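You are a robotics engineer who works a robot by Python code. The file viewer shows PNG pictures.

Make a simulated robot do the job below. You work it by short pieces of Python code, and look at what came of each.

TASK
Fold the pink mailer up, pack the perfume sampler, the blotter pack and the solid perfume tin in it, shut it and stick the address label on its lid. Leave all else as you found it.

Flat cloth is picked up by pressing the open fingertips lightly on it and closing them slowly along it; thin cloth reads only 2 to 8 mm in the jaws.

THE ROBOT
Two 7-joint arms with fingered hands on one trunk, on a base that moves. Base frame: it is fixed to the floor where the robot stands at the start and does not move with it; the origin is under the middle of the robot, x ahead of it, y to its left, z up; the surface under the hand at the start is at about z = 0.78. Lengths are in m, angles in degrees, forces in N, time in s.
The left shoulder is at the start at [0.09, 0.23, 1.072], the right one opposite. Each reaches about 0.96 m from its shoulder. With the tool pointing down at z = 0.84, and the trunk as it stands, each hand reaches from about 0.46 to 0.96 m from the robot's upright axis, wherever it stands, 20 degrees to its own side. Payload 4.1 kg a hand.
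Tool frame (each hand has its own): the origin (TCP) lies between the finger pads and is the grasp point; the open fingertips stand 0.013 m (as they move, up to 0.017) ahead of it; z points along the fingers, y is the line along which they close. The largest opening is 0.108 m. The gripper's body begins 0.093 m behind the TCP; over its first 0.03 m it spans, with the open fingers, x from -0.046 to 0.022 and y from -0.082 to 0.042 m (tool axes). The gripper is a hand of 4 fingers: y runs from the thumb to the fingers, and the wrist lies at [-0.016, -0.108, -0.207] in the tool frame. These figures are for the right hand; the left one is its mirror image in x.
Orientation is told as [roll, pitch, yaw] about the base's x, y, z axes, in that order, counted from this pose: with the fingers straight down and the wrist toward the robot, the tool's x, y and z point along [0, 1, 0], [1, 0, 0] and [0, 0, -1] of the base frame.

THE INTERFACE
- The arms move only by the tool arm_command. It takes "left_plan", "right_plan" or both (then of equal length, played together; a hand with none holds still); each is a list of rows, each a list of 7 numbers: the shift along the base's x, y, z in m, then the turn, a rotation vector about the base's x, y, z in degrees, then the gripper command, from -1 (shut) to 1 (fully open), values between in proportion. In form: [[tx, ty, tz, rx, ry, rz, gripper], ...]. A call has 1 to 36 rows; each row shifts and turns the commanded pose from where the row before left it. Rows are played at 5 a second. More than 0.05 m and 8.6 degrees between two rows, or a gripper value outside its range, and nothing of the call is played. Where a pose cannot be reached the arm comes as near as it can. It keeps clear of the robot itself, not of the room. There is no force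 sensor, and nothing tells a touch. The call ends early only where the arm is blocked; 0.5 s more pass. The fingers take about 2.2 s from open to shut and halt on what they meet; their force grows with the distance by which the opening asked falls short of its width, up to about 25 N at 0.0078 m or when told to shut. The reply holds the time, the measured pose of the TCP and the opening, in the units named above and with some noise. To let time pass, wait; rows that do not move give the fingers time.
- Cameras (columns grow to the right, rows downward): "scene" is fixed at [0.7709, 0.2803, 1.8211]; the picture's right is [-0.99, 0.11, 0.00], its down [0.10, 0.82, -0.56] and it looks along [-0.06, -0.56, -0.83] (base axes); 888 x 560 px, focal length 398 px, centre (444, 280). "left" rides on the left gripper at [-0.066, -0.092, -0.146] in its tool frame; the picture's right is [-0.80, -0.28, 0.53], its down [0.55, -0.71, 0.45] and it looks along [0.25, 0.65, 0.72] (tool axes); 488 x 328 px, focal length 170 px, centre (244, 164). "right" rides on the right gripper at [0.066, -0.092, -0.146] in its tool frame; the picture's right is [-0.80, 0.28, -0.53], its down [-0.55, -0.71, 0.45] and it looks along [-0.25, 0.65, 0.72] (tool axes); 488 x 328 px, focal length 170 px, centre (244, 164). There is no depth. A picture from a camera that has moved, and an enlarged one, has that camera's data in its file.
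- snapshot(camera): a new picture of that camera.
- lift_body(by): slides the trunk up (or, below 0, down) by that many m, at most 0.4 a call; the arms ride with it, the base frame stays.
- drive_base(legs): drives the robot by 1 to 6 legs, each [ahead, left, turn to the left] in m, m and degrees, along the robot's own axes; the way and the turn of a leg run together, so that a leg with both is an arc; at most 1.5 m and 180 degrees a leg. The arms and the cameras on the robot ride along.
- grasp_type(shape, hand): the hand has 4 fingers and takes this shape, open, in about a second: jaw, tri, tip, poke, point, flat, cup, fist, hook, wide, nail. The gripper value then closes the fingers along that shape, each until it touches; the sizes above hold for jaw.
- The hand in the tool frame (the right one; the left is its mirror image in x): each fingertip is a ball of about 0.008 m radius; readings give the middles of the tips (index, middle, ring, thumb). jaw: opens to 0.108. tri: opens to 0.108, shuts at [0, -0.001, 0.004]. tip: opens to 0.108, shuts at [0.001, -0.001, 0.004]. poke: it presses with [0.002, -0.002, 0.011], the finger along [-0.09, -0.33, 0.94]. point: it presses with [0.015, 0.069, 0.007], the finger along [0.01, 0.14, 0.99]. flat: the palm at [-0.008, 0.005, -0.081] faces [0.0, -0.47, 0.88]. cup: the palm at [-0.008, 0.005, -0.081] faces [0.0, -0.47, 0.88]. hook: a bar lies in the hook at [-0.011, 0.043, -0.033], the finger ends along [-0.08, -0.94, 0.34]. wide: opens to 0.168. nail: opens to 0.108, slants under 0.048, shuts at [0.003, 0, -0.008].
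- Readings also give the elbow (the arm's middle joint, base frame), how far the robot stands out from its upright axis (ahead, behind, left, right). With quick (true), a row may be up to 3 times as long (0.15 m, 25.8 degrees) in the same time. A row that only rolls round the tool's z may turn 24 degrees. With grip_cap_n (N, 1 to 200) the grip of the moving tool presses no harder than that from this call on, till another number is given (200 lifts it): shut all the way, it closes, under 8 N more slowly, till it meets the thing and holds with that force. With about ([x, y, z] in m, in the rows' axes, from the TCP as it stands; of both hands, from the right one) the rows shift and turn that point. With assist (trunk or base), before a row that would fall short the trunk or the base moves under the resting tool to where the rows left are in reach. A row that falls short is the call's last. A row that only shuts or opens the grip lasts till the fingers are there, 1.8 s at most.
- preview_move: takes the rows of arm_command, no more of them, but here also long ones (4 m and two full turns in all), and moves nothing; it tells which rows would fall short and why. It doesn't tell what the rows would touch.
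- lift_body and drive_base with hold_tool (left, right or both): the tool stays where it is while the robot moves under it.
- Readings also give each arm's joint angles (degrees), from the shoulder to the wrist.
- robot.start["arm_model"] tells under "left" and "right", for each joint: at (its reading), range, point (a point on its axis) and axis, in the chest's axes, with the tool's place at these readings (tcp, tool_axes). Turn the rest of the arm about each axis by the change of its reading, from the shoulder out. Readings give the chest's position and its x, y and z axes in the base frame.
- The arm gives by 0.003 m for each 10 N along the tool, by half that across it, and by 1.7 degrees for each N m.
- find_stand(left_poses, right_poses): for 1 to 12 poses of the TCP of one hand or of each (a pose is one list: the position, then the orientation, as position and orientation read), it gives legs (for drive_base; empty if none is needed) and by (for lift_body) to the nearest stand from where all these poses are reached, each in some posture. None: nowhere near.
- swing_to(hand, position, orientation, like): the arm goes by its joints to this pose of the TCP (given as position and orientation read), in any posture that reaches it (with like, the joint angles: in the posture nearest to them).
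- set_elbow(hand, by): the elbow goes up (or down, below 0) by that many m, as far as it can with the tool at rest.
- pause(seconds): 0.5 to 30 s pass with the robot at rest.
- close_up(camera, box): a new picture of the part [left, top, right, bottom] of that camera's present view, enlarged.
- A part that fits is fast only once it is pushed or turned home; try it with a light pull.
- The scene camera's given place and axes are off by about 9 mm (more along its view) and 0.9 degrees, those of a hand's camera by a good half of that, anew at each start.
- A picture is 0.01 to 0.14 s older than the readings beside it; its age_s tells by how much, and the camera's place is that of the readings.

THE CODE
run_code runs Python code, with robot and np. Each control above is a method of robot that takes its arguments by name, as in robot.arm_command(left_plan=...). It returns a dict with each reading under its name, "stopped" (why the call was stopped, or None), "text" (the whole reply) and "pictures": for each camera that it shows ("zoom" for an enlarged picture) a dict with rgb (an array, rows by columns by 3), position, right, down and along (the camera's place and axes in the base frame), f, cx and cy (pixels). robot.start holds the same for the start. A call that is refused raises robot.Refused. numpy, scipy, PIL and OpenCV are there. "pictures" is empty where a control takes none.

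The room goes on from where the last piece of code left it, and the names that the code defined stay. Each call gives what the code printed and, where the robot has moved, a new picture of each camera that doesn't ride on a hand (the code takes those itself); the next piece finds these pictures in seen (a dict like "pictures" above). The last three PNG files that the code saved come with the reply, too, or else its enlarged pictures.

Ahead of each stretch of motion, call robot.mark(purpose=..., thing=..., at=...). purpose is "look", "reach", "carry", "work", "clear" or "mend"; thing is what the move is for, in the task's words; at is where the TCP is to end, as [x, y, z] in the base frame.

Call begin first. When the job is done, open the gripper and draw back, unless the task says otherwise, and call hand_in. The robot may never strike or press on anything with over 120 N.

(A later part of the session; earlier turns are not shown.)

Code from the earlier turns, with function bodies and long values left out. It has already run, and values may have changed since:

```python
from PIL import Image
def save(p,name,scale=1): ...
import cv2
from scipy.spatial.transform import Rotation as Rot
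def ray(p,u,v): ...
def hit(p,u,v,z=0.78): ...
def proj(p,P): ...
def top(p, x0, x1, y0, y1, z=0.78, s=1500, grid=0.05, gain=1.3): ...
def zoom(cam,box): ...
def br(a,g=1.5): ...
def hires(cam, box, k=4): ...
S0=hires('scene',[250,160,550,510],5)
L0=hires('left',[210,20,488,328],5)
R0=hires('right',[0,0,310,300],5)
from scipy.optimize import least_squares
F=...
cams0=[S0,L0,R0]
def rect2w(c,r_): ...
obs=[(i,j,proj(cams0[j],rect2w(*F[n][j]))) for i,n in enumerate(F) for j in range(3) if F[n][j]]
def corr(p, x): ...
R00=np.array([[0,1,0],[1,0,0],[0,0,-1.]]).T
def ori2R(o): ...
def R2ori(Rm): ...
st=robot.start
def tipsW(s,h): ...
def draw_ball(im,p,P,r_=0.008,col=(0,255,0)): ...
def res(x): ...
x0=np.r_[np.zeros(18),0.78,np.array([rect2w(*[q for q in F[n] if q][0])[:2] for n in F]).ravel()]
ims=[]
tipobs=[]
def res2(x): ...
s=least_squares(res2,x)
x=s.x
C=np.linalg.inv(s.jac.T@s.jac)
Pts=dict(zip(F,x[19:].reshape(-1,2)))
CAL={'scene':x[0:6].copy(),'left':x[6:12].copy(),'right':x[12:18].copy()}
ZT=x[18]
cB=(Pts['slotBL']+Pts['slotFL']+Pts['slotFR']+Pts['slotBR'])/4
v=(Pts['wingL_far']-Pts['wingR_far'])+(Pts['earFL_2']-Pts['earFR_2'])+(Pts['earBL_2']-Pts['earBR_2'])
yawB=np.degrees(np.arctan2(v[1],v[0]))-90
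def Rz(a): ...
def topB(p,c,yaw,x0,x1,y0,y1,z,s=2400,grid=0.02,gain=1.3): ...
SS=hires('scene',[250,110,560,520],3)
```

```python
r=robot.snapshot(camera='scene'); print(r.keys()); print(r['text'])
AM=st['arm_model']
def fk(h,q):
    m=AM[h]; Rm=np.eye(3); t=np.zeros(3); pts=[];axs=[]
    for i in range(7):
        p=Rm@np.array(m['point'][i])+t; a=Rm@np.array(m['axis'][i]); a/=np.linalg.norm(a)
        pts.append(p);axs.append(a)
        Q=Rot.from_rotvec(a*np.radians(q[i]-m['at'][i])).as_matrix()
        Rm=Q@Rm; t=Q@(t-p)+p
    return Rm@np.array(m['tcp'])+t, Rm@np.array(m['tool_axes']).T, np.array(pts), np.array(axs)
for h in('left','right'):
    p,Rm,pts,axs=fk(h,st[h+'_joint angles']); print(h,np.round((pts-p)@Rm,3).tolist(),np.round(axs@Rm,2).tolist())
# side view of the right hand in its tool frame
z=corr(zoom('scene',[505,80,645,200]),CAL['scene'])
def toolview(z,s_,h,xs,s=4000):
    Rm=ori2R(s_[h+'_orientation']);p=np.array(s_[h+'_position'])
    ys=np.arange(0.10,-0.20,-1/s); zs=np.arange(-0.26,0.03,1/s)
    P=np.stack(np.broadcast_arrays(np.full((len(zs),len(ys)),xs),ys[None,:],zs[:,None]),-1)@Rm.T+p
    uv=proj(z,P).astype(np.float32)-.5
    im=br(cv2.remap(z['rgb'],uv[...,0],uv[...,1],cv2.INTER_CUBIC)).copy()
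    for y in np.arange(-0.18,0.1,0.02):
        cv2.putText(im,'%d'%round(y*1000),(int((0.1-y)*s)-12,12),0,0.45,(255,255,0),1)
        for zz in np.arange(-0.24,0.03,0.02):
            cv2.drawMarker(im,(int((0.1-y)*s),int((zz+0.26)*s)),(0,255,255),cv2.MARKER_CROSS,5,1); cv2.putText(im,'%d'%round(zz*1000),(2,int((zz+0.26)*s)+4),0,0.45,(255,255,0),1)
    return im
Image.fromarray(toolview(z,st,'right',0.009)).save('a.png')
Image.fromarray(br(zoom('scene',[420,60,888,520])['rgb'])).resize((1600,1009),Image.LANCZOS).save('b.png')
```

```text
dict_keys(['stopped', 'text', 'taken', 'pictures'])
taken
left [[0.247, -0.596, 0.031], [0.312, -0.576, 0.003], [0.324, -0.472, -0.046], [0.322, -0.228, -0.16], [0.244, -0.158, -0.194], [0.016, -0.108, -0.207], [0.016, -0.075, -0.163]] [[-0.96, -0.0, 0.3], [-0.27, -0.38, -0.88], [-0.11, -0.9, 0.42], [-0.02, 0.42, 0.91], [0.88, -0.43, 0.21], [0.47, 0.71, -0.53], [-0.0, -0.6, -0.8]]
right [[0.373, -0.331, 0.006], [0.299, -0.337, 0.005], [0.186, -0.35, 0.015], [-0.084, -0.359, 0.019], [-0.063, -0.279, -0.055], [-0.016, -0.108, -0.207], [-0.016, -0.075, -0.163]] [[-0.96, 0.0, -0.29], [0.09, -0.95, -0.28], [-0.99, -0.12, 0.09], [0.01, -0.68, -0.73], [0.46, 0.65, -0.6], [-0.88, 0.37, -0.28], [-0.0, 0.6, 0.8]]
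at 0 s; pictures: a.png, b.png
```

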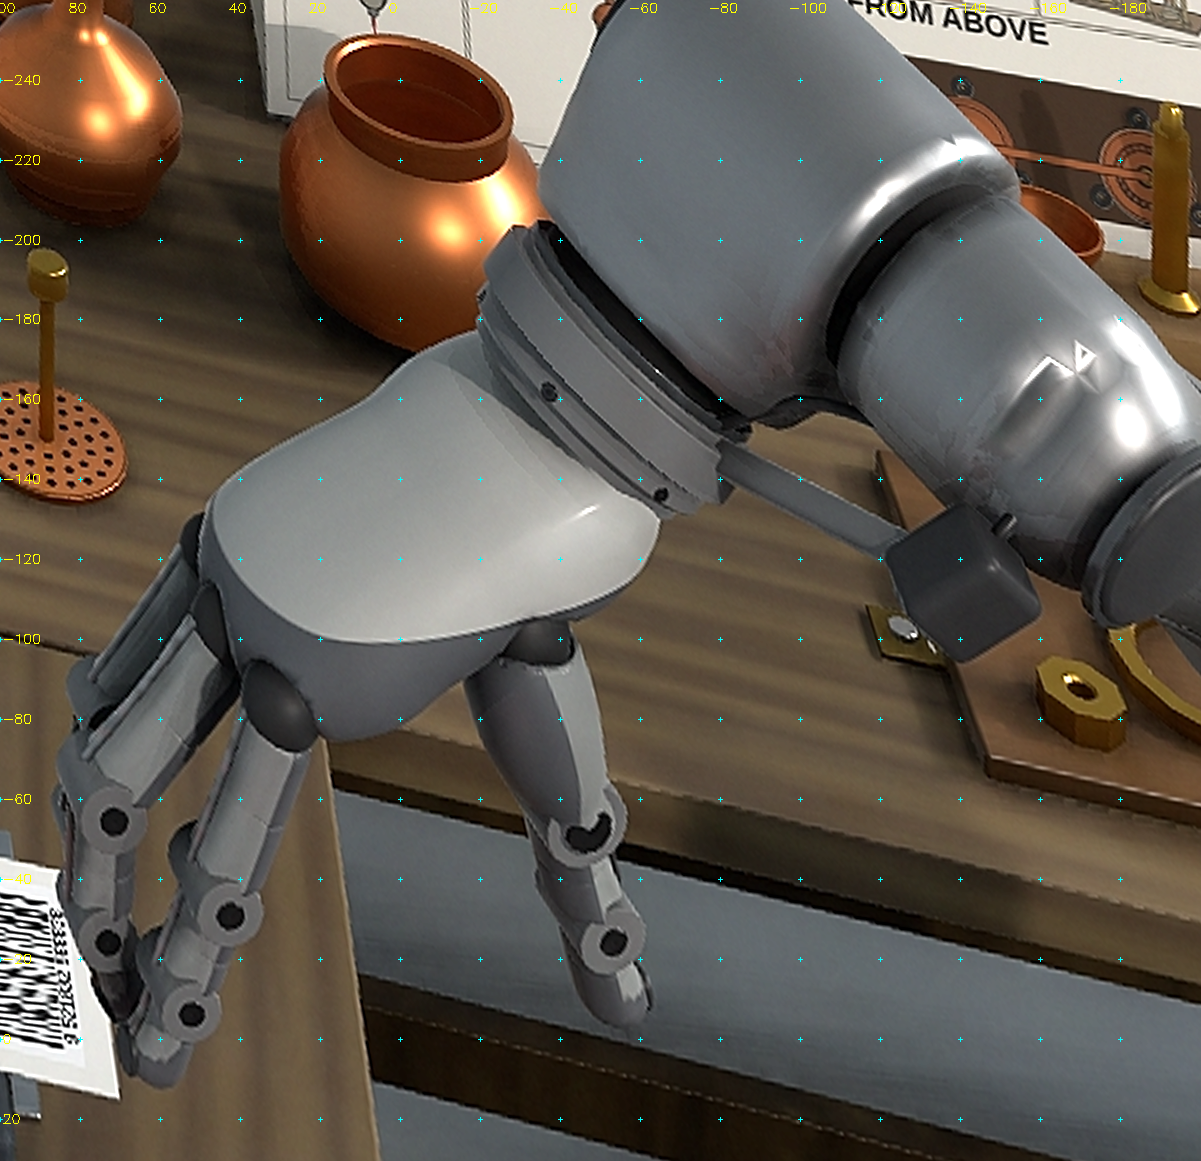

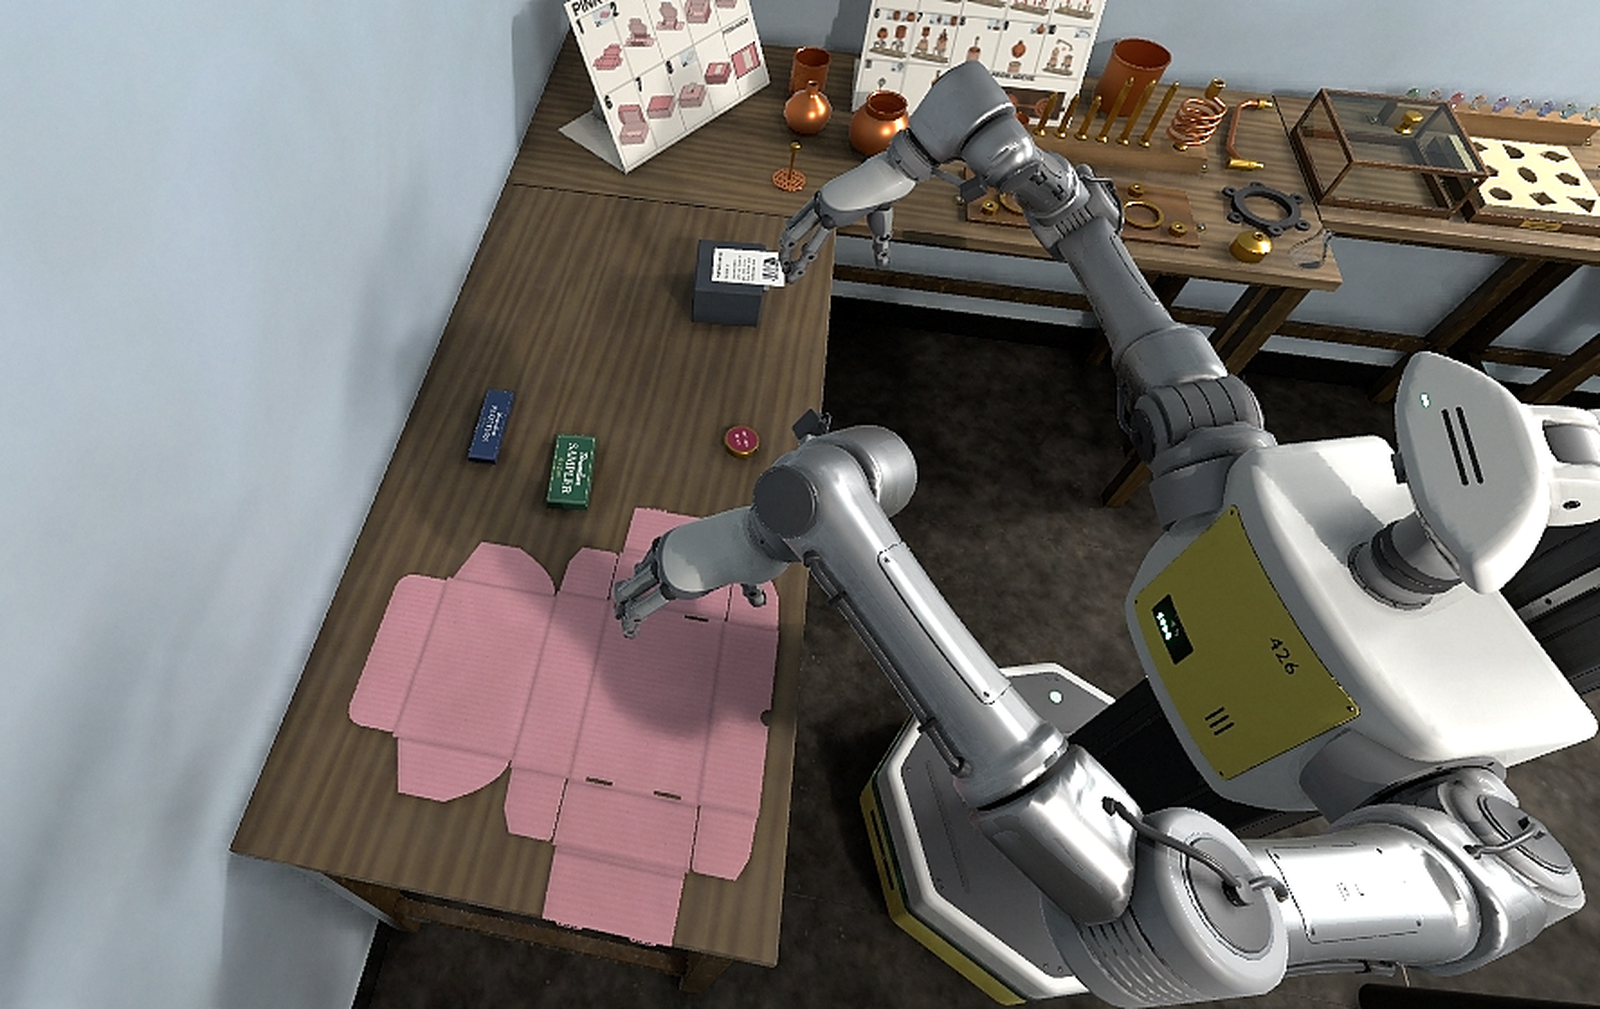

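```python
ZT=0.783
T0=np.array([cB[0],cB[1],ZT]); RT=Rz(yawB)
def T2W(p): return T0+RT@(np.asarray(p,float)/1000)
def W2T(p): return (np.asarray(p,float)-T0)@RT*1000
def Rx(a): return Rot.from_euler('x',a,degrees=True).as_matrix()
def Ry(a): return Rot.from_euler('y',a,degrees=True).as_matrix()
def O(r=0,p=0,y=0): return Rz(y)@Ry(p)@Rx(r)@R00   # tool axes in table frame
def ik(h,p,Rm,q0,it=60,center=0.3):
    q=np.array(q0,float); rg=np.array(AM[h]['range']); mid=rg.mean(1); half=(rg[:,1]-rg[:,0])/2
    for k in range(it):
        pp,RR,pts,axs=fk(h,q)
        e=np.r_[p-pp,0.25*Rot.from_matrix(Rm@RR.T).as_rotvec()]
        J=np.vstack([np.cross(axs,pp-pts).T,0.25*axs.T])
        Ji=J.T@np.linalg.inv(J@J.T+1e-4*np.eye(6))
        u=(q-mid)/half
        dq=Ji@e+(np.eye(7)-Ji@J)@(-center*u**3*(k<it-8))
        n=np.abs(dq).max(); dq*=min(1,0.3/max(n,1e-9))
        q=np.clip(q+np.degrees(dq),rg[:,0]+2,rg[:,1]-2)
    pp,RR,pts,axs=fk(h,q)
    return q,np.linalg.norm(p-pp),np.degrees(np.linalg.norm(Rot.from_matrix(Rm@RR.T).as_rotvec())),pts
def chain(h,poses,stand,q0,zc=1.044,verbose=True):
    # poses in table frame (mm, matrix); stand=(X,Y,heading) in table frame
    Rs=Rz(stand[2]); c=np.array([stand[0]/1000,stand[1]/1000,zc-ZT]); q=np.array(q0,float); out=[]
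    for nm,p,Rm in poses:
        pc=Rs.T@(np.array(p)/1000-c); Rc=Rs.T@Rm
        p0,R0_,_,_=fk(h,q); rv=Rot.from_matrix(Rc@R0_.T).as_rotvec()
        for t in np.linspace(0,1,7)[1:-1]: q=ik(h,p0+(pc-p0)*t,Rot.from_rotvec(rv*t).as_matrix()@R0_,q,it=12)[0]
        q,e,a,pts=ik(h,pc,Rc,q,it=30); rg=np.array(AM[h]['range']); mg=np.minimum(q-rg[:,0],rg[:,1]-q).min()
        if verbose: print('%-10s'%nm,np.round(q).astype(int),'err %.3f %.1f margin %d'%(e,a,mg),'elbow',np.round((Rs@pts[3]+c)*1000).astype(int),'wrist',np.round((Rs@pts[5]+c)*1000).astype(int))
    return q
bx,by=-65,125
LP=[('front0',(bx-147+43+10,by+60,43-15),O(0,-45,-20)),('front1',(bx-60+43,by+60,95),O(0,-45,-20)),
    ('lid0',(bx+240,by+155,-20),O(-80,0,0)),('lid45',(bx+76+128,by+95,105),Ry(-45)@O(-80,0,0)),('lid90',(bx+76+17,by+95,165),Ry(-90)@O(-80,0,0)),('lid120',(bx+76-68,by+95,150),Ry(-90)@O(-80,0,0)),
    ('ears',(bx,by+160,45),O(-55,0,0)),('side0',(bx,by+240,20),O(0,-45,-90)),('side1',(bx,by+90,100),O(0,0,-90))]
RP=[('hold0',(10,-40,12),O(0,0,60)),('hold1',(bx+10,by-40,12),O(0,0,60)),('hold90',(bx+10,by-40,12),O(0,0,90)),('lean',(bx,by-60,12),O(0,-35,70)),('ears',(bx,by-160,45),O(55,0,0)),('side0',(bx,by-240,40),O(0,-45,90))]
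for stand,zc in [((-700,100,0),1.044),((-640,100,0),1.044),((-640,100,0),1.17)]:
    print(stand,zc); chain('left',LP,stand,st['left_joint angles'],zc); chain('right',RP,stand,st['right_joint angles'],zc)
print(W2T([0,0,0]))
```

```text
(-700, 100, 0) 1.044
front0     [  94   48 -113  142 -162   96  -58] err 0.113 30.6 margin 2 elbow [-267  494  344] wrist [-388  272  122]
front1     [  42   51  -37  131 -162   62 -121] err 0.039 9.7 margin 2 elbow [-381  595  105] wrist [-298  276  172]
lid0       [  70   26  -75    4 -162  -60  -18] err 0.068 14.8 margin 2 elbow [-249  398  168] wrist [ 43 468  17]
lid45      [  74   31 -100   19 -123  -68  -74] err 0.000 0.0 margin 17 elbow [-249  429  192] wrist [ 48 427  43]
lid90      [  71   44  -86   46 -129  -84 -120] err 0.000 0.0 margin 30 elbow [-276  510  210] wrist [  8 427  57]
lid120     [  61   55  -76   71 -135  -74 -130] err 0.000 0.0 margin 28 elbow [-329  584  194] wrist [-77 427  42]
ears       [  96   71 -120   98 -126  -14  -68] err 0.000 0.0 margin 26 elbow [-363  611  381] wrist [-173  464  151]
side0      [  81   60 -111   58 -156  -81 -118] err 0.000 0.0 margin 7 elbow [-315  580  293] wrist [-49 588  90]
side1      [ 127   36 -145   82 -159  -48  -97] err 0.001 0.1 margin 2 elbow [-306  376  517] wrist [-49 323 307]
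hold0      [-64 145  62  89 143 -23 -37] err 0.233 22.8 margin 2 elbow [-416 -376  454] wrist [ -97 -298  360]
hold1      [-64 145  50 108  61  -4  53] err 0.244 26.2 margin 2 elbow [-416 -380  449] wrist [-140 -225  317]
hold90     [-64 145  42  92  18  30  71] err 0.274 30.3 margin 2 elbow [-417 -383  446] wrist [-113 -280  333]
lean       [-64 145  44 111  94  41   2] err 0.243 24.1 margin 2 elbow [-417 -382  446] wrist [-157 -269  252]
ears       [-64 145  44 114 125  26  51] err 0.128 13.2 margin 2 elbow [-417 -382  446] wrist [-185 -274  219]
side0      [-64 145  22  82  58  87  26] err 0.243 26.9 margin 2 elbow [-421 -391  440] wrist [-118 -448  289]
(-640, 100, 0) 1.044
front0     [ 119   -8 -145  142 -162  113    9] err 0.036 5.8 margin 2 elbow [-245  120  373] wrist [-371  252   91]
front1     [ 131   10 -145  141 -162   97   -2] err 0.025 10.2 margin 2 elbow [-254  203  494] wrist [-311  260  168]
lid0       [  74   38 -113   30 -132  -54  -36] err 0.000 0.0 margin 28 elbow [-202  472  197] wrist [ 67 487   0]
lid45      [  73   46  -95   50 -121  -59  -90] err 0.000 0.0 margin 42 elbow [-218  518  220] wrist [ 48 427  43]
lid90      [  65   53  -78   66 -133  -76 -127] err 0.000 0.0 margin 30 elbow [-254  569  206] wrist [  8 427  57]
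lid120     [  54   61  -69   86 -138  -68 -134] err 0.000 0.0 margin 26 elbow [-310  621  182] wrist [-77 427  42]
ears       [  89   79 -113  109 -120   -8  -80] err 0.000 0.0 margin 34 elbow [-348  650  364] wrist [-173  464  151]
side0      [  79   70 -107   75 -161  -73 -120] err 0.000 0.0 margin 3 elbow [-301  625  309] wrist [-49 588  90]
side1      [ 132   40 -145   96 -158  -40  -99] err 0.003 0.3 margin 2 elbow [-273  394  547] wrist [-49 321 308]
hold0      [-64 145  59 102 128 -16 -20] err 0.168 17.6 margin 2 elbow [-356 -377  453] wrist [ -64 -255  321]
hold1      [-64 145  51 115  37  -7  75] err 0.203 22.6 margin 2 elbow [-356 -380  449] wrist [-118 -178  312]
hold90     [-64 145  43 101  17  24  72] err 0.224 26.7 margin 2 elbow [-357 -383  446] wrist [ -83 -238  307]
lean       [-64 145  45 121 101  39  -8] err 0.197 20.6 margin 2 elbow [-357 -382  447] wrist [-136 -235  228]
ears       [-64 145  43 123 135  28  39] err 0.078 8.7 margin 2 elbow [-357 -383  446] wrist [-175 -247  190]
side0      [-64 145  22  92  54  82  22] err 0.177 20.7 margin 2 elbow [-361 -391  439] wrist [ -80 -410  245]
(-640, 100, 0) 1.17
front0     [ 100  -13 -145  128 -162  113    6] err 0.082 13.9 margin 2 elbow [-232  125  379] wrist [-405  220  107]
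front1     [ 113   -5 -145  129 -162  106    6] err 0.056 9.8 margin 2 elbow [-223  147  478] wrist [-327  222  167]
lid0       [  80    7 -145   79 -162   77  109] err 0.151 83.7 margin 2 elbow [-188  278  294] wrist [-189  228  -38]
lid45      [  85   -2 -145   76 -162  105   81] err 0.128 71.9 margin 2 elbow [-199  216  312] wrist [-183  157  -19]
lid90      [  93  -21 -145  100 -162  113   68] err 0.320 87.6 margin 2 elbow [-261   98  327] wrist [-365  115    8]
lid120     [  90  -21 -145  114 -162  113   66] err 0.306 95.9 margin 2 elbow [-261  103  312] wrist [-433  166   30]
ears       [ 104   47 -145  137 -162   65   33] err 0.134 58.9 margin 2 elbow [-214  482  520] wrist [-315  379  216]
side0      [  69   57 -110   59 -157  -79 -131] err 0.000 0.0 margin 7 elbow [-265  586  347] wrist [-49 588  90]
side1      [ 118   35 -145   93 -151  -32 -112] err 0.000 0.0 margin 2 elbow [-215  384  591] wrist [-49 323 307]
hold0      [ 47  47 -55 101  68 -54  -5] err 0.000 0.0 margin 43 elbow [-293 -362  233] wrist [ -30 -142  219]
hold1      [ 49  39 -64 110  50 -56  18] err 0.000 0.0 margin 33 elbow [-270 -312  212] wrist [-95 -17 219]
hold90     [ 54  38 -61 101  81 -58 -26] err 0.000 0.0 margin 42 elbow [-247 -297  236] wrist [-39 -23 219]
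lean       [ 25  40 -41 110  81 -32 -35] err 0.000 0.0 margin 33 elbow [-387 -353  127] wrist [-121 -135  119]
ears       [ 11  41 -27 118  49 -41  60] err 0.000 0.0 margin 25 elbow [-472 -373  102] wrist [-173 -214  150]
side0      [ 23  35  -3  83 117 -87 -75] err 0.000 0.0 margin 28 elbow [-392 -341  115] wrist [ -49 -338  110]
[-697.91994643 -123.8183552  -783.        ]
at 0 s; pictures: none, as the robot has not moved
```

```python
rng=np.random.default_rng(0)
def allik(h,p,Rm,stand,zc=1.044,n=14):
    Rs=Rz(stand[2]); c=np.array([stand[0]/1000,stand[1]/1000,zc-ZT]); pc=Rs.T@(np.array(p)/1000-c); Rc=Rs.T@Rm
    rg=np.array(AM[h]['range']); sol=[]
    for k in range(n):
        q0=np.r_[rng.uniform(20,70),rng.uniform(10,50),rng.uniform(-70,0),rng.uniform(60,110),rng.uniform(-120,120),rng.uniform(-80,80),rng.uniform(-120,120)]
        q,e,a,pts=ik(h,pc,Rc,q0,it=45,center=0.4)
        if e<0.002 and a<1 and not any(np.abs(q-s_[0]).max()<25 for s_ in sol):
            sol.append((q,np.minimum(q-rg[:,0],rg[:,1]-q).min(),(Rs@pts[3]+c)*1000))
    return sorted(sol,key=lambda s_:-s_[1])
stand=(-680,100,0)
for h,PP in(('left',LP),('right',RP)):
    for nm,p,Rm in PP:
        print(h,nm,' | '.join('%s m%d ez%d'%(np.round(q).astype(int).tolist(),m,e[2]) for q,m,e in allik(h,p,Rm,stand,zc=1.10,n=10)[:3]))
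```

```text
left front0 [6, 34, -49, 128, -38, -47, 62] m15 ez-11 | [-13, -17, 4, 127, -142, 48, 130] m5 ez-47 | [43, 55, -71, 141, 156, 72, -95] m2 ez168
left front1 [19, 31, -43, 127, -20, -53, 53] m16 ez6 | [6, -17, 11, 125, -152, 59, 141] m6 ez-45
left lid0 
left lid45 [56, 30, -70, 39, 34, 57, 89] m37 ez147 | [50, 9, 31, 47, 96, -70, -43] m31 ez101 | [69, 29, -99, 17, -123, -71, -77] m15 ez213
left lid90 [45, 35, -52, 58, 17, 73, 55] m42 ez113 | [66, 42, -85, 45, -131, -87, -124] m27 ez232
left lid120 [34, 43, -51, 81, 18, 64, 48] m51 ez93 | [26, 7, 20, 88, 125, -79, -69] m29 ez-11
left ears [85, 72, -112, 116, 137, 14, 22] m27 ez392 | [21, 54, -29, 117, 61, -37, 65] m26 ez111
left side0 [45, 58, -67, 60, -10, 77, 64] m37 ez187 | [31, 38, 0, 74, 118, -93, -74] m21 ez81
left side1 [81, 57, -87, 83, -50, 54, 116] m55 ez353 | [63, 51, -50, 104, 100, -70, -31] m40 ez261
right hold0 [55, 47, -53, 96, 76, -58, -8] m47 ez204 | [79, 53, -97, 75, -52, 33, 135] m36 ez331 | [91, 52, -120, 80, -23, 22, 116] m27 ez386
right hold1 [60, 42, -65, 108, 61, -56, 17] m36 ez208 | [99, 43, -123, 106, 44, -11, 63] m23 ez424 | [118, 25, -140, 105, 136, 10, -7] m6 ez510
right hold90 [79, 42, -93, 75, -50, 44, 117] m54 ez308 | [61, 37, -57, 96, 88, -64, -28] m47 ez207
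right lean [46, 50, -68, 92, -31, 18, 90] m51 ez166 | [55, 55, -83, 103, 19, 8, 46] m41 ez218 | [59, 56, -86, 108, 50, 5, 18] m36 ez239
right ears [75, 69, -100, 99, -112, -6, -92] m44 ez349 | [36, 62, -50, 98, -88, 20, -139] m32 ez187 | [20, 44, -26, 118, 53, -46, 66] m25 ez65
right side0 [46, 57, -66, 68, -11, 70, 67] m45 ez193 | [30, 36, -2, 81, 117, -88, -68] m27 ez74 | [79, 58, -110, 65, -155, -74, -123] m8 ez338
at 0 s; pictures: none, as the robot has not moved
```

```python
TH={'left':np.array([7.5,-61,2.]),'right':np.array([-7.5,-61,2.])}
def at_tip(P,Rm,tip): return np.array(P,float)-Rm@tip
def front_pt(a,r_=55,off=9,Y=70):  # point behind the front wall at fold angle a (box frame)
    a=np.radians(a); return np.array([-76-r_*np.cos(a)-off*np.sin(a),Y,r_*np.sin(a)-off*np.cos(a)])
B=np.array([bx,by,0.])
LP=[]
for nm,P,Rm in [('pre',(-175,110,60),O(0,-60,-50)),('f0',(-130,80,-22),O(0,-72,-50)),('f45',front_pt(45),O(0,-70,-45)),('f90',front_pt(90),O(0,-60,-40)),('f125',front_pt(125),O(0,-50,-40))]:
    LP.append((nm,at_tip(B+P,Rm,TH['left']),Rm))
LP+=[('out',(bx-60,by+230,150),O(-55,-20,-10)),('lid0',(bx+225,by+155,-20),O(-80,0,10)),('lid45',(bx+76+118,by+95,95),Ry(-45)@O(-80,0,10)),('lid90',(bx+76+17,by+95,150),Ry(-80)@O(-80,0,10)),('lid120',(bx+76-60,by+95,140),Ry(-90)@O(-80,0,10)),
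    ('ears',(bx,by+160,45),O(-55,0,0)),('side0',(bx,by+240,20),O(0,-45,-90)),('side1',(bx,by+90,100),O(0,0,-90))]
stand=(-660,100,0)
for q,m,e in allik('left',LP[0][1],LP[0][2],stand,n=16): print(np.round(q),m,e)
chain('left',LP,stand,[45,50,-65,115,-35,-20,70])
RP=[('hold0',(25,-35,12),O(0,0,90)),('hold1',(bx+25,by-35,12),O(0,0,90)),('lean',(bx+15,by-35,15),Ry(-40)@O(0,0,90)),('ears',(bx,by-160,45),O(55,0,0)),('side0',(bx,by-240,40),O(0,-45,90))]
for q,m,e in allik('right',RP[0][1],RP[0][2],stand,n=16): print(np.round(q),m,e)
chain('right',RP,stand,[61, 37, -57, 96, 88, -64, -28]);chain('right',RP,stand,[79, 42, -93, 75, -50, 44, 117])
```

```text
[ -5.  29.  -1. 135. -96.  36. 140.] 9.281351223834974 [-596.84820656  523.55207059  -77.41027375]
[ -0.  56. -33. 142. -29.  -9.  72.] 2.2428600678380235 [-567.24012673  647.0631475    29.26627306]
pre        [  1  57 -33 140 -38  -7  83] err 0.000 0.0 margin 3 elbow [-563  652   36] wrist [-365  397  123]
f0         [ -8  29 -27 121 -34  18  60] err 0.000 0.0 margin 22 elbow [-619  515  -81] wrist [-326  374   -2]
f45        [ -1  34 -31 129 -39   0  68] err 0.000 0.0 margin 14 elbow [-575  539  -68] wrist [-330  351   60]
f90        [ 16  46 -43 133 -31 -25  72] err 0.000 0.0 margin 11 elbow [-470  596   -1] wrist [-301  333  118]
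f125       [ 28  51 -50 131 -14 -33  68] err 0.000 0.0 margin 12 elbow [-408  609   51] wrist [-257  324  148]
out        [ 30  96 -52 128  39  13  93] err 0.000 0.0 margin 16 elbow [-517  718  301] wrist [-230  555  212]
lid0       [ 56  47 -82  67  56  23 106] err 0.000 0.0 margin 65 elbow [-283  552  140] wrist [ 17 465   0]
lid45      [ 46  38 -55  71  43  38  72] err 0.000 0.0 margin 61 elbow [-303  520   69] wrist [ 14 405   8]
lid90      [ 38  37 -45  77  25  58  57] err 0.000 0.0 margin 56 elbow [-334  525   35] wrist [-17 405  13]
lid120     [ 30  38 -41  86  17  62  51] err 0.000 0.0 margin 53 elbow [-380  541    6] wrist [-69 405  -2]
ears       [ 26  66 -36 125  58 -32  79] err 0.000 0.0 margin 19 elbow [-444  673  129] wrist [-173  464  150]
side0      [ 29  41   2  84 122 -91 -65] err 0.000 0.0 margin 24 elbow [-387  576   31] wrist [-49 588  90]
side1      [ 67  55 -48 108 104 -72 -26] err 0.000 0.0 margin 35 elbow [-273  574  237] wrist [-49 323 307]
[ 74.  48. -77.  62. -54.  65. 107.] 50.49667709671853 [-239.6174252  -320.64299209  242.14167847]
[ 63.  44. -48.  85. 100. -75. -44.] 40.219663015859055 [-250.87101149 -321.91649643  186.43373871]
hold0      [ 63  44 -48  85 100 -75 -44] err 0.000 0.0 margin 40 elbow [-251 -322  187] wrist [  41 -143  219]
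hold1      [ 66  40 -56 100  92 -65 -24] err 0.000 0.0 margin 44 elbow [-234 -289  186] wrist [-24 -18 219]
lean       [ 54  44 -64 124  34 -54  -9] err 0.000 0.0 margin 19 elbow [-282 -336  128] wrist [-171  -18  184]
ears       [ 23  51 -27 126  53 -47  76] err 0.000 0.0 margin 18 elbow [-432 -414   46] wrist [-173 -214  150]
side0      [ 29  39   0  91 120 -85 -60] err 0.000 0.0 margin 29 elbow [-381 -360   27] wrist [ -49 -338  110]
hold0      [ 76  49 -81  63 -50  63 106] err 0.000 0.0 margin 52 elbow [-239 -321  253] wrist [  41 -143  219]
hold1      [ 82  44 -89  78 -53  48 123] err 0.000 0.0 margin 48 elbow [-218 -282  279] wrist [-24 -18 219]
lean       [  44   34  -34  108 -128   64  135] err 0.000 0.0 margin 36 elbow [-299 -300   62] wrist [-171  -18  184]
ears       [  40  -21   60  113 -156  113  170] err 0.011 3.0 margin 2 elbow [-360    1  -17] wrist [-174 -220  153]
side0      [ 37  56 -41  74 -29  71  84] err 0.000 0.0 margin 43 elbow [-374 -418  107] wrist [ -49 -338  110]
at 0 s; pictures: none, as the robot has not moved
```

```python
cur=dict(st); cmd={}; grip={'left':1.,'right':1.}; LOG=[]
def meas(h,s_=None):
    s_=s_ or cur
    return W2T(s_[h+'_position']),RT.T@ori2R(s_[h+'_orientation'])
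def sync(h): cmd[h]=meas(h)
def tips(h,s_=None):
    s_=s_ or cur
    p,Rm=meas(h,s_); return p+1000*np.array(s_[h+'_fingertips'])@Rm.T
def upd(r):
    global cur
    cur={k:v for k,v in r.items() if k!='pictures'}; LOG.append(cur)
    if r.get('stopped'): print('STOPPED:',r['stopped'],'\n',r['text'][:700])
    return r
def rep(hs=('left','right'),t=False):
    for h in hs:
        p,Rm=meas(h); e=p-cmd[h][0]; a=np.degrees(Rot.from_matrix(Rm@cmd[h][1].T).as_rotvec())
        print(h,'t=%.1f'%cur['time'],'pos',np.round(p,1),'err',np.round(e,1),np.round(a,1),'w',cur[h+'_grip_width'],'q',np.round(cur[h+'_joint angles']).astype(int).tolist())
        if t: print('   tips',np.round(tips(h),1).tolist(),'tool',np.round(1000*np.array(cur[h+'_fingertips']),1).tolist())
def G(w): return float(np.clip(w/54-1,-1,1))
def traj(h,wps,v=35,w=7.5):
    # wps: (pos mm, R or None, grip or None, [mm per row]) ; returns poses per row
    p,Rm=cmd[h]; g=grip[h]; K=[(p,Rm,g)]; t=[0]
    for wp in wps:
        wp=list(wp)+[None]*(4-len(wp))
        p2=p if wp[0] is None else np.array(wp[0],float); R2=Rm if wp[1] is None else wp[1]; g2=g if wp[2] is None else wp[2]; vv=wp[3] or v
        d=max(np.linalg.norm(p2-p)/vv,np.degrees(Rot.from_matrix(R2@Rm.T).magnitude())/w,abs(g2-g)/0.25,1e-3)
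        t.append(t[-1]+d); K.append((p2,R2,g2)); p,Rm,g=p2,R2,g2
    return K,np.array(t)
def sample(K,t,n):
    out=[]
    for s_ in np.linspace(0,t[-1],n+1)[1:]:
        i=min(max(np.searchsorted(t,s_)-1,0),len(t)-2); u=(s_-t[i])/(t[i+1]-t[i])
        (p,Rm,g),(p2,R2,g2)=K[i],K[i+1]
        out.append((p+(p2-p)*u,Rot.from_rotvec(Rot.from_matrix(R2@Rm.T).as_rotvec()*u).as_matrix()@Rm,g+(g2-g)*u))
    return out
def rows(h,S):
    p,Rm=cmd[h]; out=[]
    for p2,R2,g in S:
        out.append([*(RT@(p2-p)/1000),*(RT@np.degrees(Rot.from_matrix(R2@Rm.T).as_rotvec())),float(np.clip(g,-1,1))]); p,Rm=p2,R2
    return [[float(x) for x in r_] for r_ in out]
def plan(left=None,right=None,v=35,w=7.5,n=None):
    TT={h:traj(h,wp,v,w) for h,wp in(('left',left),('right',right)) if wp}
    n=n or max(1,int(np.ceil(max(t[-1] for K,t in TT.values())-1e-6)))
    return {h:sample(K,t,n) for h,(K,t) in TT.items()}
def play(S,quiet=False,**kw):
    n=len(next(iter(S.values()))); k=int(np.ceil(n/36)); edges=np.linspace(0,n,k+1).astype(int)
    for a,b in zip(edges[:-1],edges[1:]):
        r=upd(robot.arm_command(**{h+'_plan':rows(h,S[h][a:b]) for h in S},**kw))
        for h in S: cmd[h]=(S[h][b-1][0],S[h][b-1][1]); grip[h]=S[h][b-1][2]
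        if r.get('stopped') or 'short' in r['text']:
            print(r['text'][:900]); rep(); raise RuntimeError('move ended early')
    if not quiet: rep(list(S))
    return r
def go(left=None,right=None,v=35,w=7.5,n=None,quiet=False,**kw): return play(plan(left,right,v,w,n),quiet,**kw)
def pv(left=None,right=None,v=45,w=8.4):
    S=plan(left,right,v,w); n=len(next(iter(S.values())))
    if n>36: S=plan(left,right,v,w,36)
    print(n,'rows:',robot.preview_move(**{h+'_plan':rows(h,S[h]) for h in S})['text'][:900])
def mark(purpose,thing,p): robot.mark(purpose=purpose,thing=thing,at=[float(x) for x in T2W(p)])
def swing(h,p,Rm,like=None):
    kw={} if like is None else {'like':[float(x) for x in like]}
    r=upd(robot.swing_to(hand=h,position=[float(x) for x in T2W(p)],orientation=[float(x) for x in R2ori(RT@Rm)],**kw)); cmd[h]=(np.array(p,float),Rm); rep([h]); return r
def standT():
    x_,y_,hd=cur['robot x, y, heading']; return (*W2T([x_,y_,0])[:2],hd-yawB)
def leg_to(X,Y,hd):
    x_,y_,h0=standT(); d=Rz(-h0)@np.array([X-x_,Y-y_,0])/1000; th=hd-h0
    k=np.sinc(np.radians(th)/2/np.pi); d=Rz(-th/2)@d/k
    return [float(d[0]),float(d[1]),float(th)]
lg=leg_to(-680,90,0); print(lg)
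mark('reach','pink mailer',(25,-35,12))
r=upd(robot.drive_base(legs=[lg])); print(r['text']); sync('left'); sync('right'); print(standT()); rep()
```

```text
[0.05124740879688606, 0.20907104536492177, -17.922471604692806]
time: 2.0
left_position: [0.6934, -0.0901, 1.0741]
left_orientation: [0.0, 0.2, -17.9]
left_grip_width: 0.1078
left_shape: jaw
left_fingertips: [[-0.0087, 0.0613, 0.0043], [0.0093, 0.0615, 0.0041], [0.0279, 0.0614, 0.0005], [0.0079, -0.0608, 0.0018]]
left_joint angles: [112.3, 30.4, -73.1, 67.7, -101.0, 85.1, -118.1]
left_elbow: [0.5725, 0.2888, 1.2332]
right_position: [0.3007, -0.4428, 1.0474]
right_orientation: [0.0, 0.1, -18.0]
right_grip_width: 0.1075
right_shape: jaw
right_fingertips: [[0.0096, 0.0601, 0.0037], [-0.0102, 0.0622, 0.0032], [-0.0287, 0.062, 0.0009], [-0.007, -0.0603, 0.0025]]
right_joint angles: [-17.2, 83.9, 59.0, 126.2, 93.3, -94.7, 27.8]
right_elbow: [-0.0718, -0.4088, 1.0301]
trunk travel left (down, up): [-0.55, 0.39]
robot x, y, heading: [0.0833, 0.1948, -17.9]
stands out: [0.752, 0.289, 0.316, 0.693]
chest position: [0.0845, 0.1928, 1.043]
chest axes: [[0.9513, -0.3082, -0.0033], [0.3082, 0.9513, 0.0014], [0.0027, -0.0024, 1.0]]
(np.float64(-679.3445264559842), np.float64(87.22875748367599), np.float64(0.22247160469280658))
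left t=2.0 pos [-10.9   6.2 291.1] err [0. 0. 0.] [0. 0. 0.] w 0.1078 q [112, 30, -73, 68, -101, 85, -118]
right t=2.0 pos [-274.4 -451.1  264.4] err [0. 0. 0.] [0. 0. 0.] w 0.1075 q [-17, 84, 59, 126, 93, -95, 28]
at 2 s; pictures: scene
```

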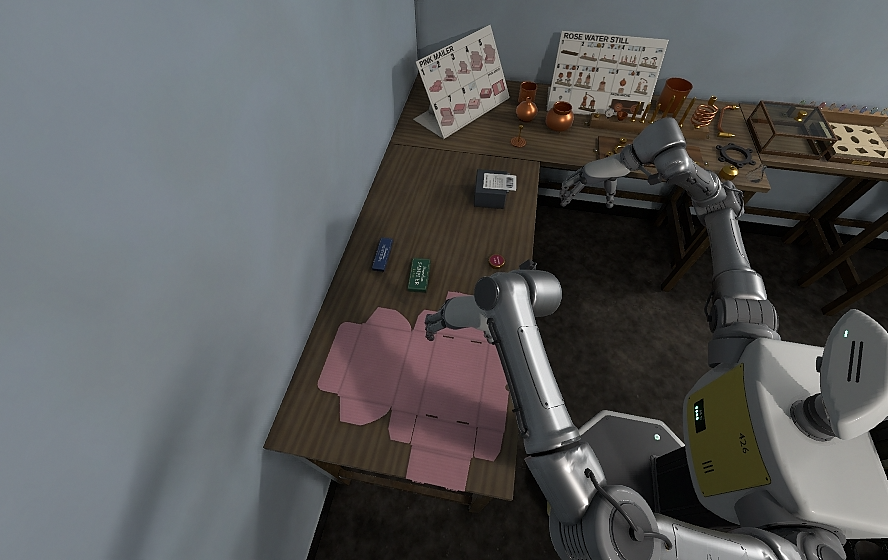

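```python
Rm=O(0,-60,-50); p=at_tip((-235,230,100),Rm,TH['left'])
mark('reach','pink mailer',p)
swing('left',p,Rm,like=[15,55,-40,135,-30,-15,75])
RH=Ry(-10)@O(0,-2,90)
print(np.round((1000*np.array(cur['right_fingertips']))@RH.T,1))
pv(right=[((-40,-130,110),None,None),((25,-35,25),RH,None)])
pv(right=[((-20,-100,100),RH,None),((25,-35,25),RH,None)])
```

```text
left t=7.8 pos [-222.9  202.2  154.8] err [-0.6 -0.9  1. ] [ 0.3 -0.   0.2] w 0.1076 q [32, 83, -55, 136, -81, -24, 151]
[[ -9.2  60.2  -3.2]
 [ 10.2  62.3   0.8]
 [ 28.   62.    6.2]
 [  7.7 -60.2  -3.3]]
21 rows: every row is in reach
right fingertips at the last pose, as now bent (base frame): [[0.723, -0.079, 0.806], [0.742, -0.084, 0.809], [0.758, -0.089, 0.816], [0.701, -0.2, 0.806]]
14 rows: every row is in reach
right fingertips at the last pose, as now bent (base frame): [[0.723, -0.079, 0.806], [0.741, -0.084, 0.809], [0.758, -0.089, 0.816], [0.701, -0.2, 0.806]]
at 8 s; pictures: scene
```

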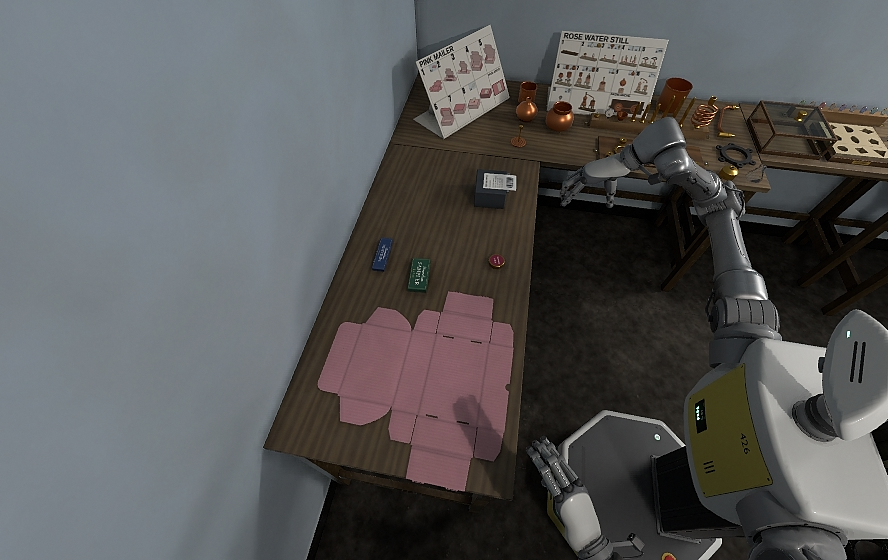

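```python
SREF=corr(hires('scene',[250,110,560,520],5),CAL['scene'])
mark('reach','pink mailer',(20,-35,12))
go(right=[((-20,-100,100),RH,None),((20,-35,45),RH,None),((20,-35,17),RH,None,14)]); rep(['right'],True)
def shot(cam,box=None):
    p=robot.snapshot(camera=cam)['pictures'][cam] if box is None else zoom(cam,box)
    return corr(p,CAL[cam])
go(right=[((20,-35,13),RH,None,2)]); rep(['right'],True)
save(shot('right'),'a.png',2.5)
```

```text
right t=12.7 pos [ 19.5 -34.5  17.1] err [-0.5  0.5  0.1] [0.  0.1 0.1] w 0.1075 q [55, 41, -37, 93, 86, -75, -44]
right t=12.7 pos [ 19.5 -34.5  17.1] err [-0.5  0.5  0.1] [0.  0.1 0.1] w 0.1075 q [55, 41, -37, 93, 86, -75, -44]
   tips [[10.2, 25.6, 13.9], [29.6, 27.8, 17.9], [47.5, 27.5, 23.3], [27.3, -94.7, 13.7]] tool [[9.6, 60.1, 3.7], [-10.2, 62.2, 3.2], [-28.7, 62.0, 0.9], [-7.0, -60.3, 2.5]]
right t=13.4 pos [ 17.2 -35.9  14.7] err [-2.8 -0.9  1.7] [0.  0.1 0.1] w 0.1075 q [55, 41, -37, 93, 86, -75, -44]
right t=13.4 pos [ 17.2 -35.9  14.7] err [-2.8 -0.9  1.7] [0.  0.1 0.1] w 0.1075 q [55, 41, -37, 93, 86, -75, -44]
   tips [[7.9, 24.3, 11.5], [27.4, 26.4, 15.5], [45.2, 26.1, 20.9], [25.0, -96.1, 11.3]] tool [[9.6, 60.1, 3.7], [-10.2, 62.2, 3.2], [-28.7, 62.0, 0.9], [-7.0, -60.3, 2.5]]
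at 13 s; pictures: scene, a.png
```

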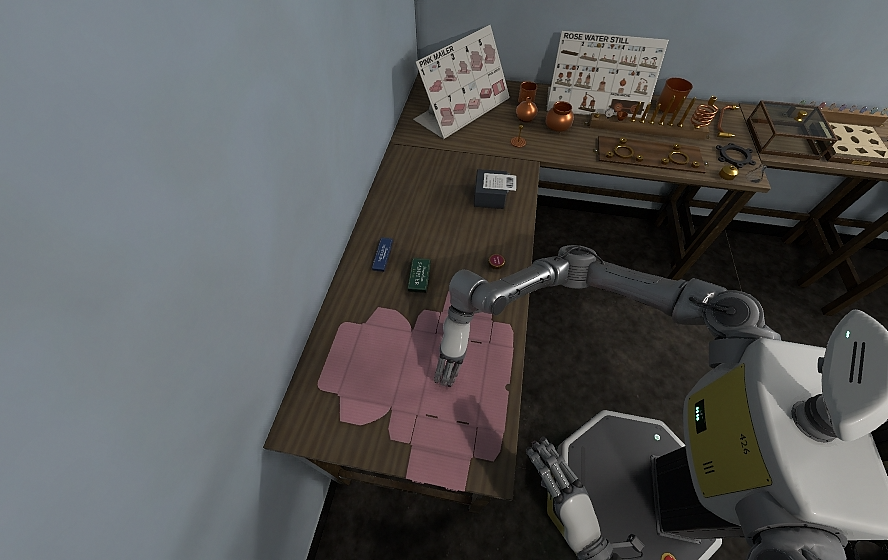

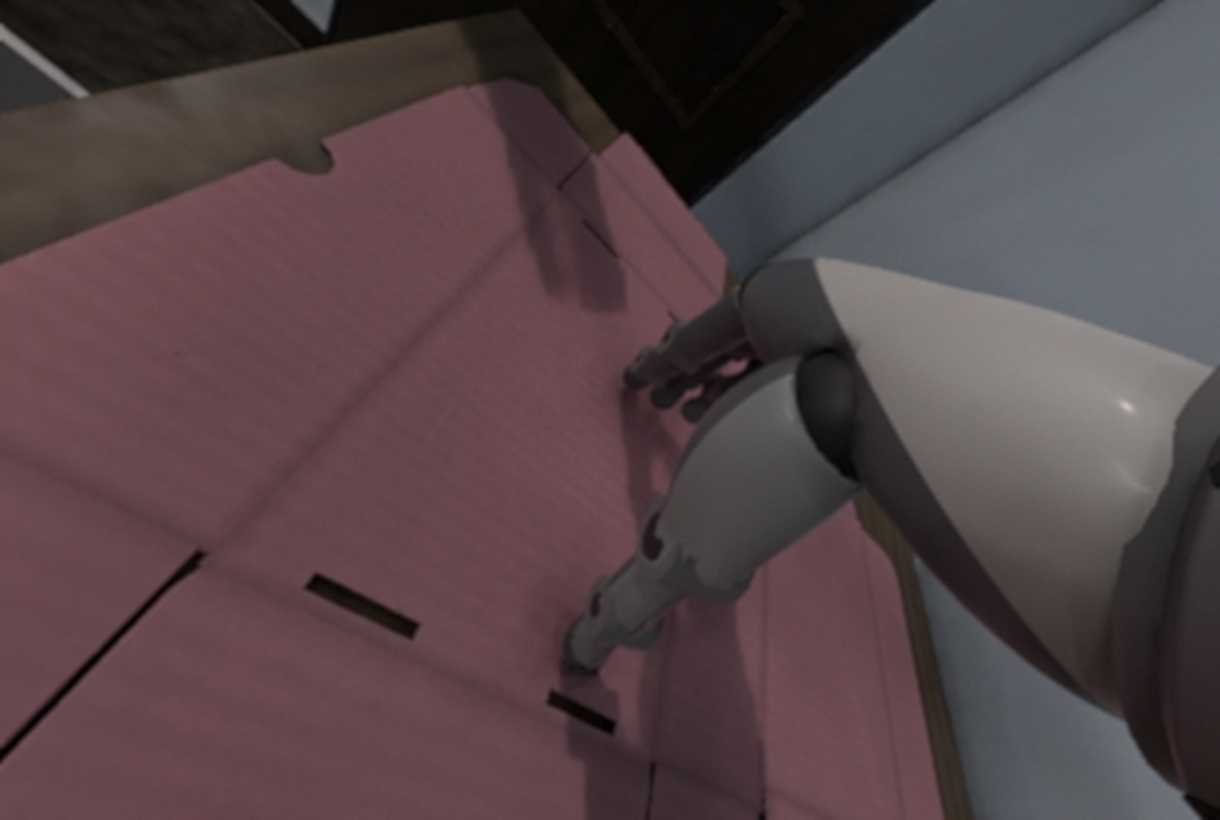

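```python
go(right=[((20,-35,10),RH,None,1.5)]); rep(['right'],True); print(cur['chest position'])
a=shot('right',[200,230,290,290]); b=shot('right',[225,125,315,185])
Image.fromarray(br(np.hstack([a['rgb'],b['rgb']]),2)).resize((1952,656),Image.LANCZOS).save('a.png')
```

```text
right t=14.1 pos [ 17.6 -35.3   9.9] err [-2.4 -0.3 -0.1] [0.  0.1 0.1] w 0.1079 q [55, 41, -37, 93, 86, -74, -44]
right t=14.1 pos [ 17.6 -35.3   9.9] err [-2.4 -0.3 -0.1] [0.  0.1 0.1] w 0.1079 q [55, 41, -37, 93, 86, -74, -44]
   tips [[8.4, 24.9, 6.7], [27.8, 27.0, 10.7], [45.6, 26.8, 16.1], [25.4, -95.4, 6.5]] tool [[9.6, 60.1, 3.7], [-10.2, 62.2, 3.2], [-28.7, 62.0, 0.9], [-7.0, -60.3, 2.5]]
[0.0856, 0.1956, 1.0457]
at 14 s; pictures: scene, a.png
```

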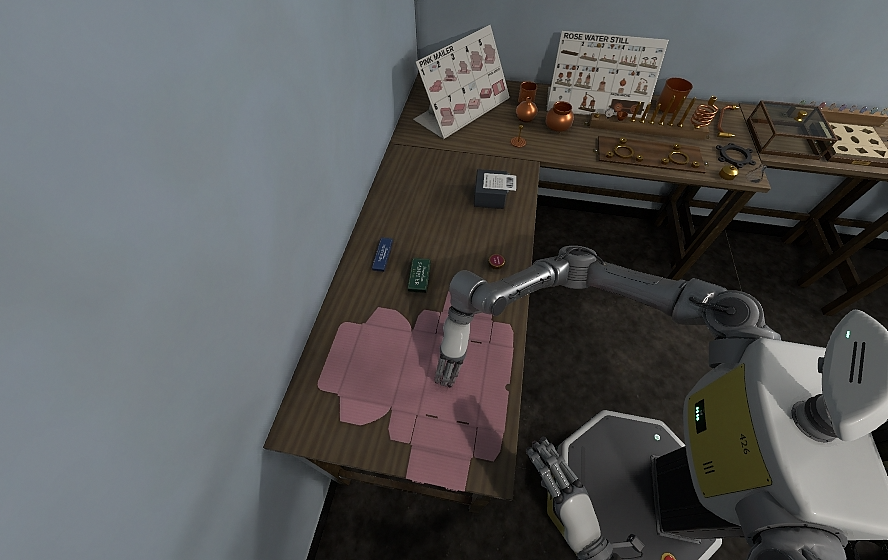

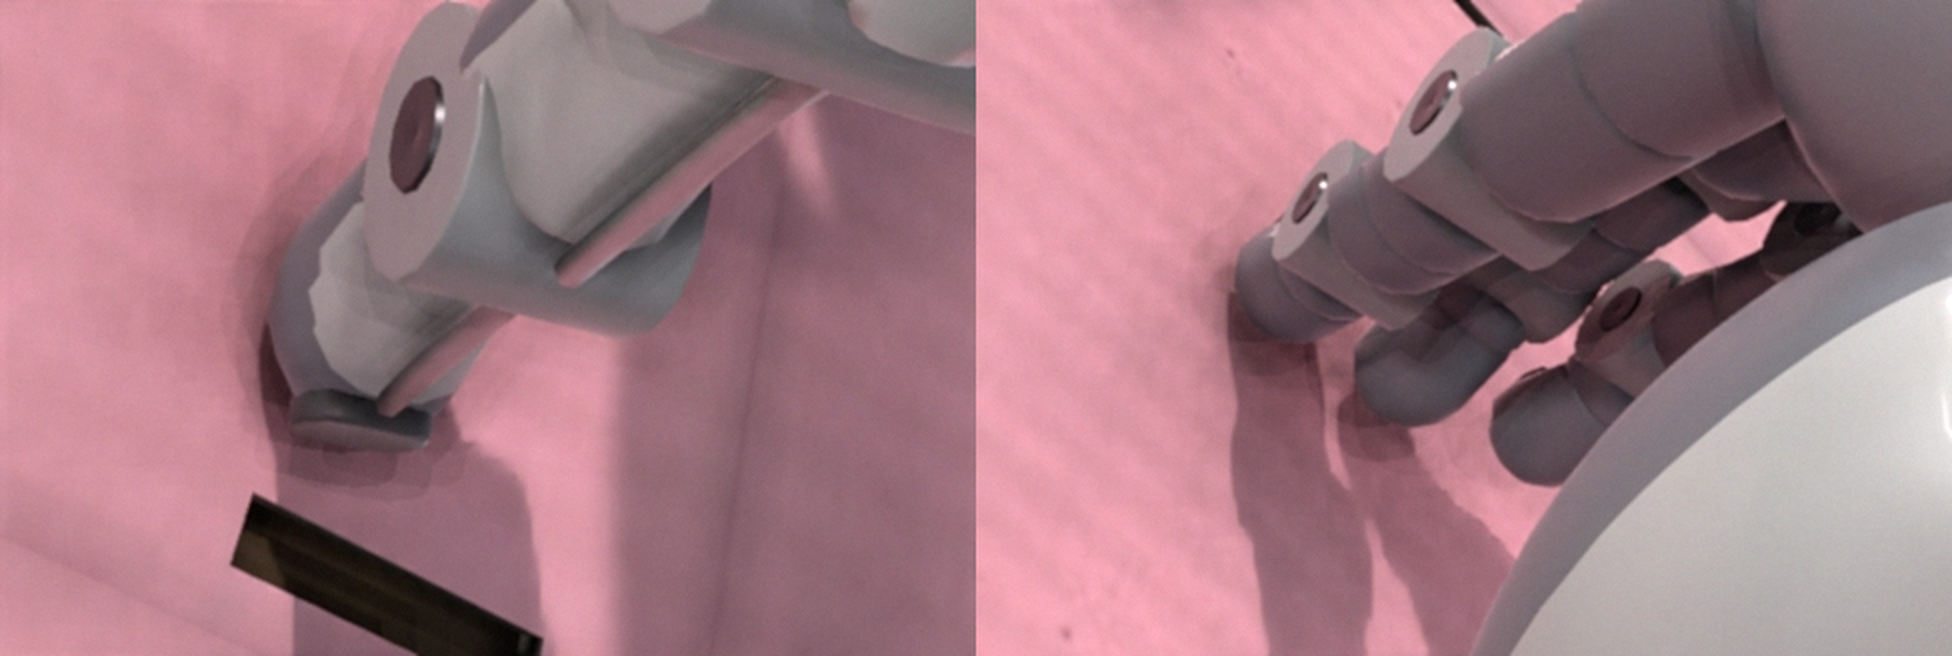

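```python
go(right=[((20,-35,7),RH,None,1.5)]); rep(['right'],True); print(cur['chest position'])
a=shot('right',[200,230,290,290]); b=shot('right',[225,125,315,185])
Image.fromarray(br(np.hstack([a['rgb'],b['rgb']]),2)).resize((1952,656),Image.LANCZOS).save('a.png')
```

```text
right t=14.7 pos [ 18.1 -35.3   9.8] err [-1.9 -0.3  2.8] [ 0.   0.2 -0. ] w 0.1079 q [55, 41, -37, 93, 86, -74, -44]
right t=14.7 pos [ 18.1 -35.3   9.8] err [-1.9 -0.3  2.8] [ 0.   0.2 -0. ] w 0.1079 q [55, 41, -37, 93, 86, -74, -44]
   tips [[8.9, 24.9, 6.6], [28.3, 27.0, 10.6], [46.2, 26.7, 16.0], [26.7, -97.6, 6.7]] tool [[9.6, 60.1, 3.7], [-10.2, 62.2, 3.2], [-28.7, 62.0, 0.9], [-8.0, -62.4, 2.3]]
[0.0853, 0.1957, 1.0458]
at 15 s; pictures: scene, a.png
```

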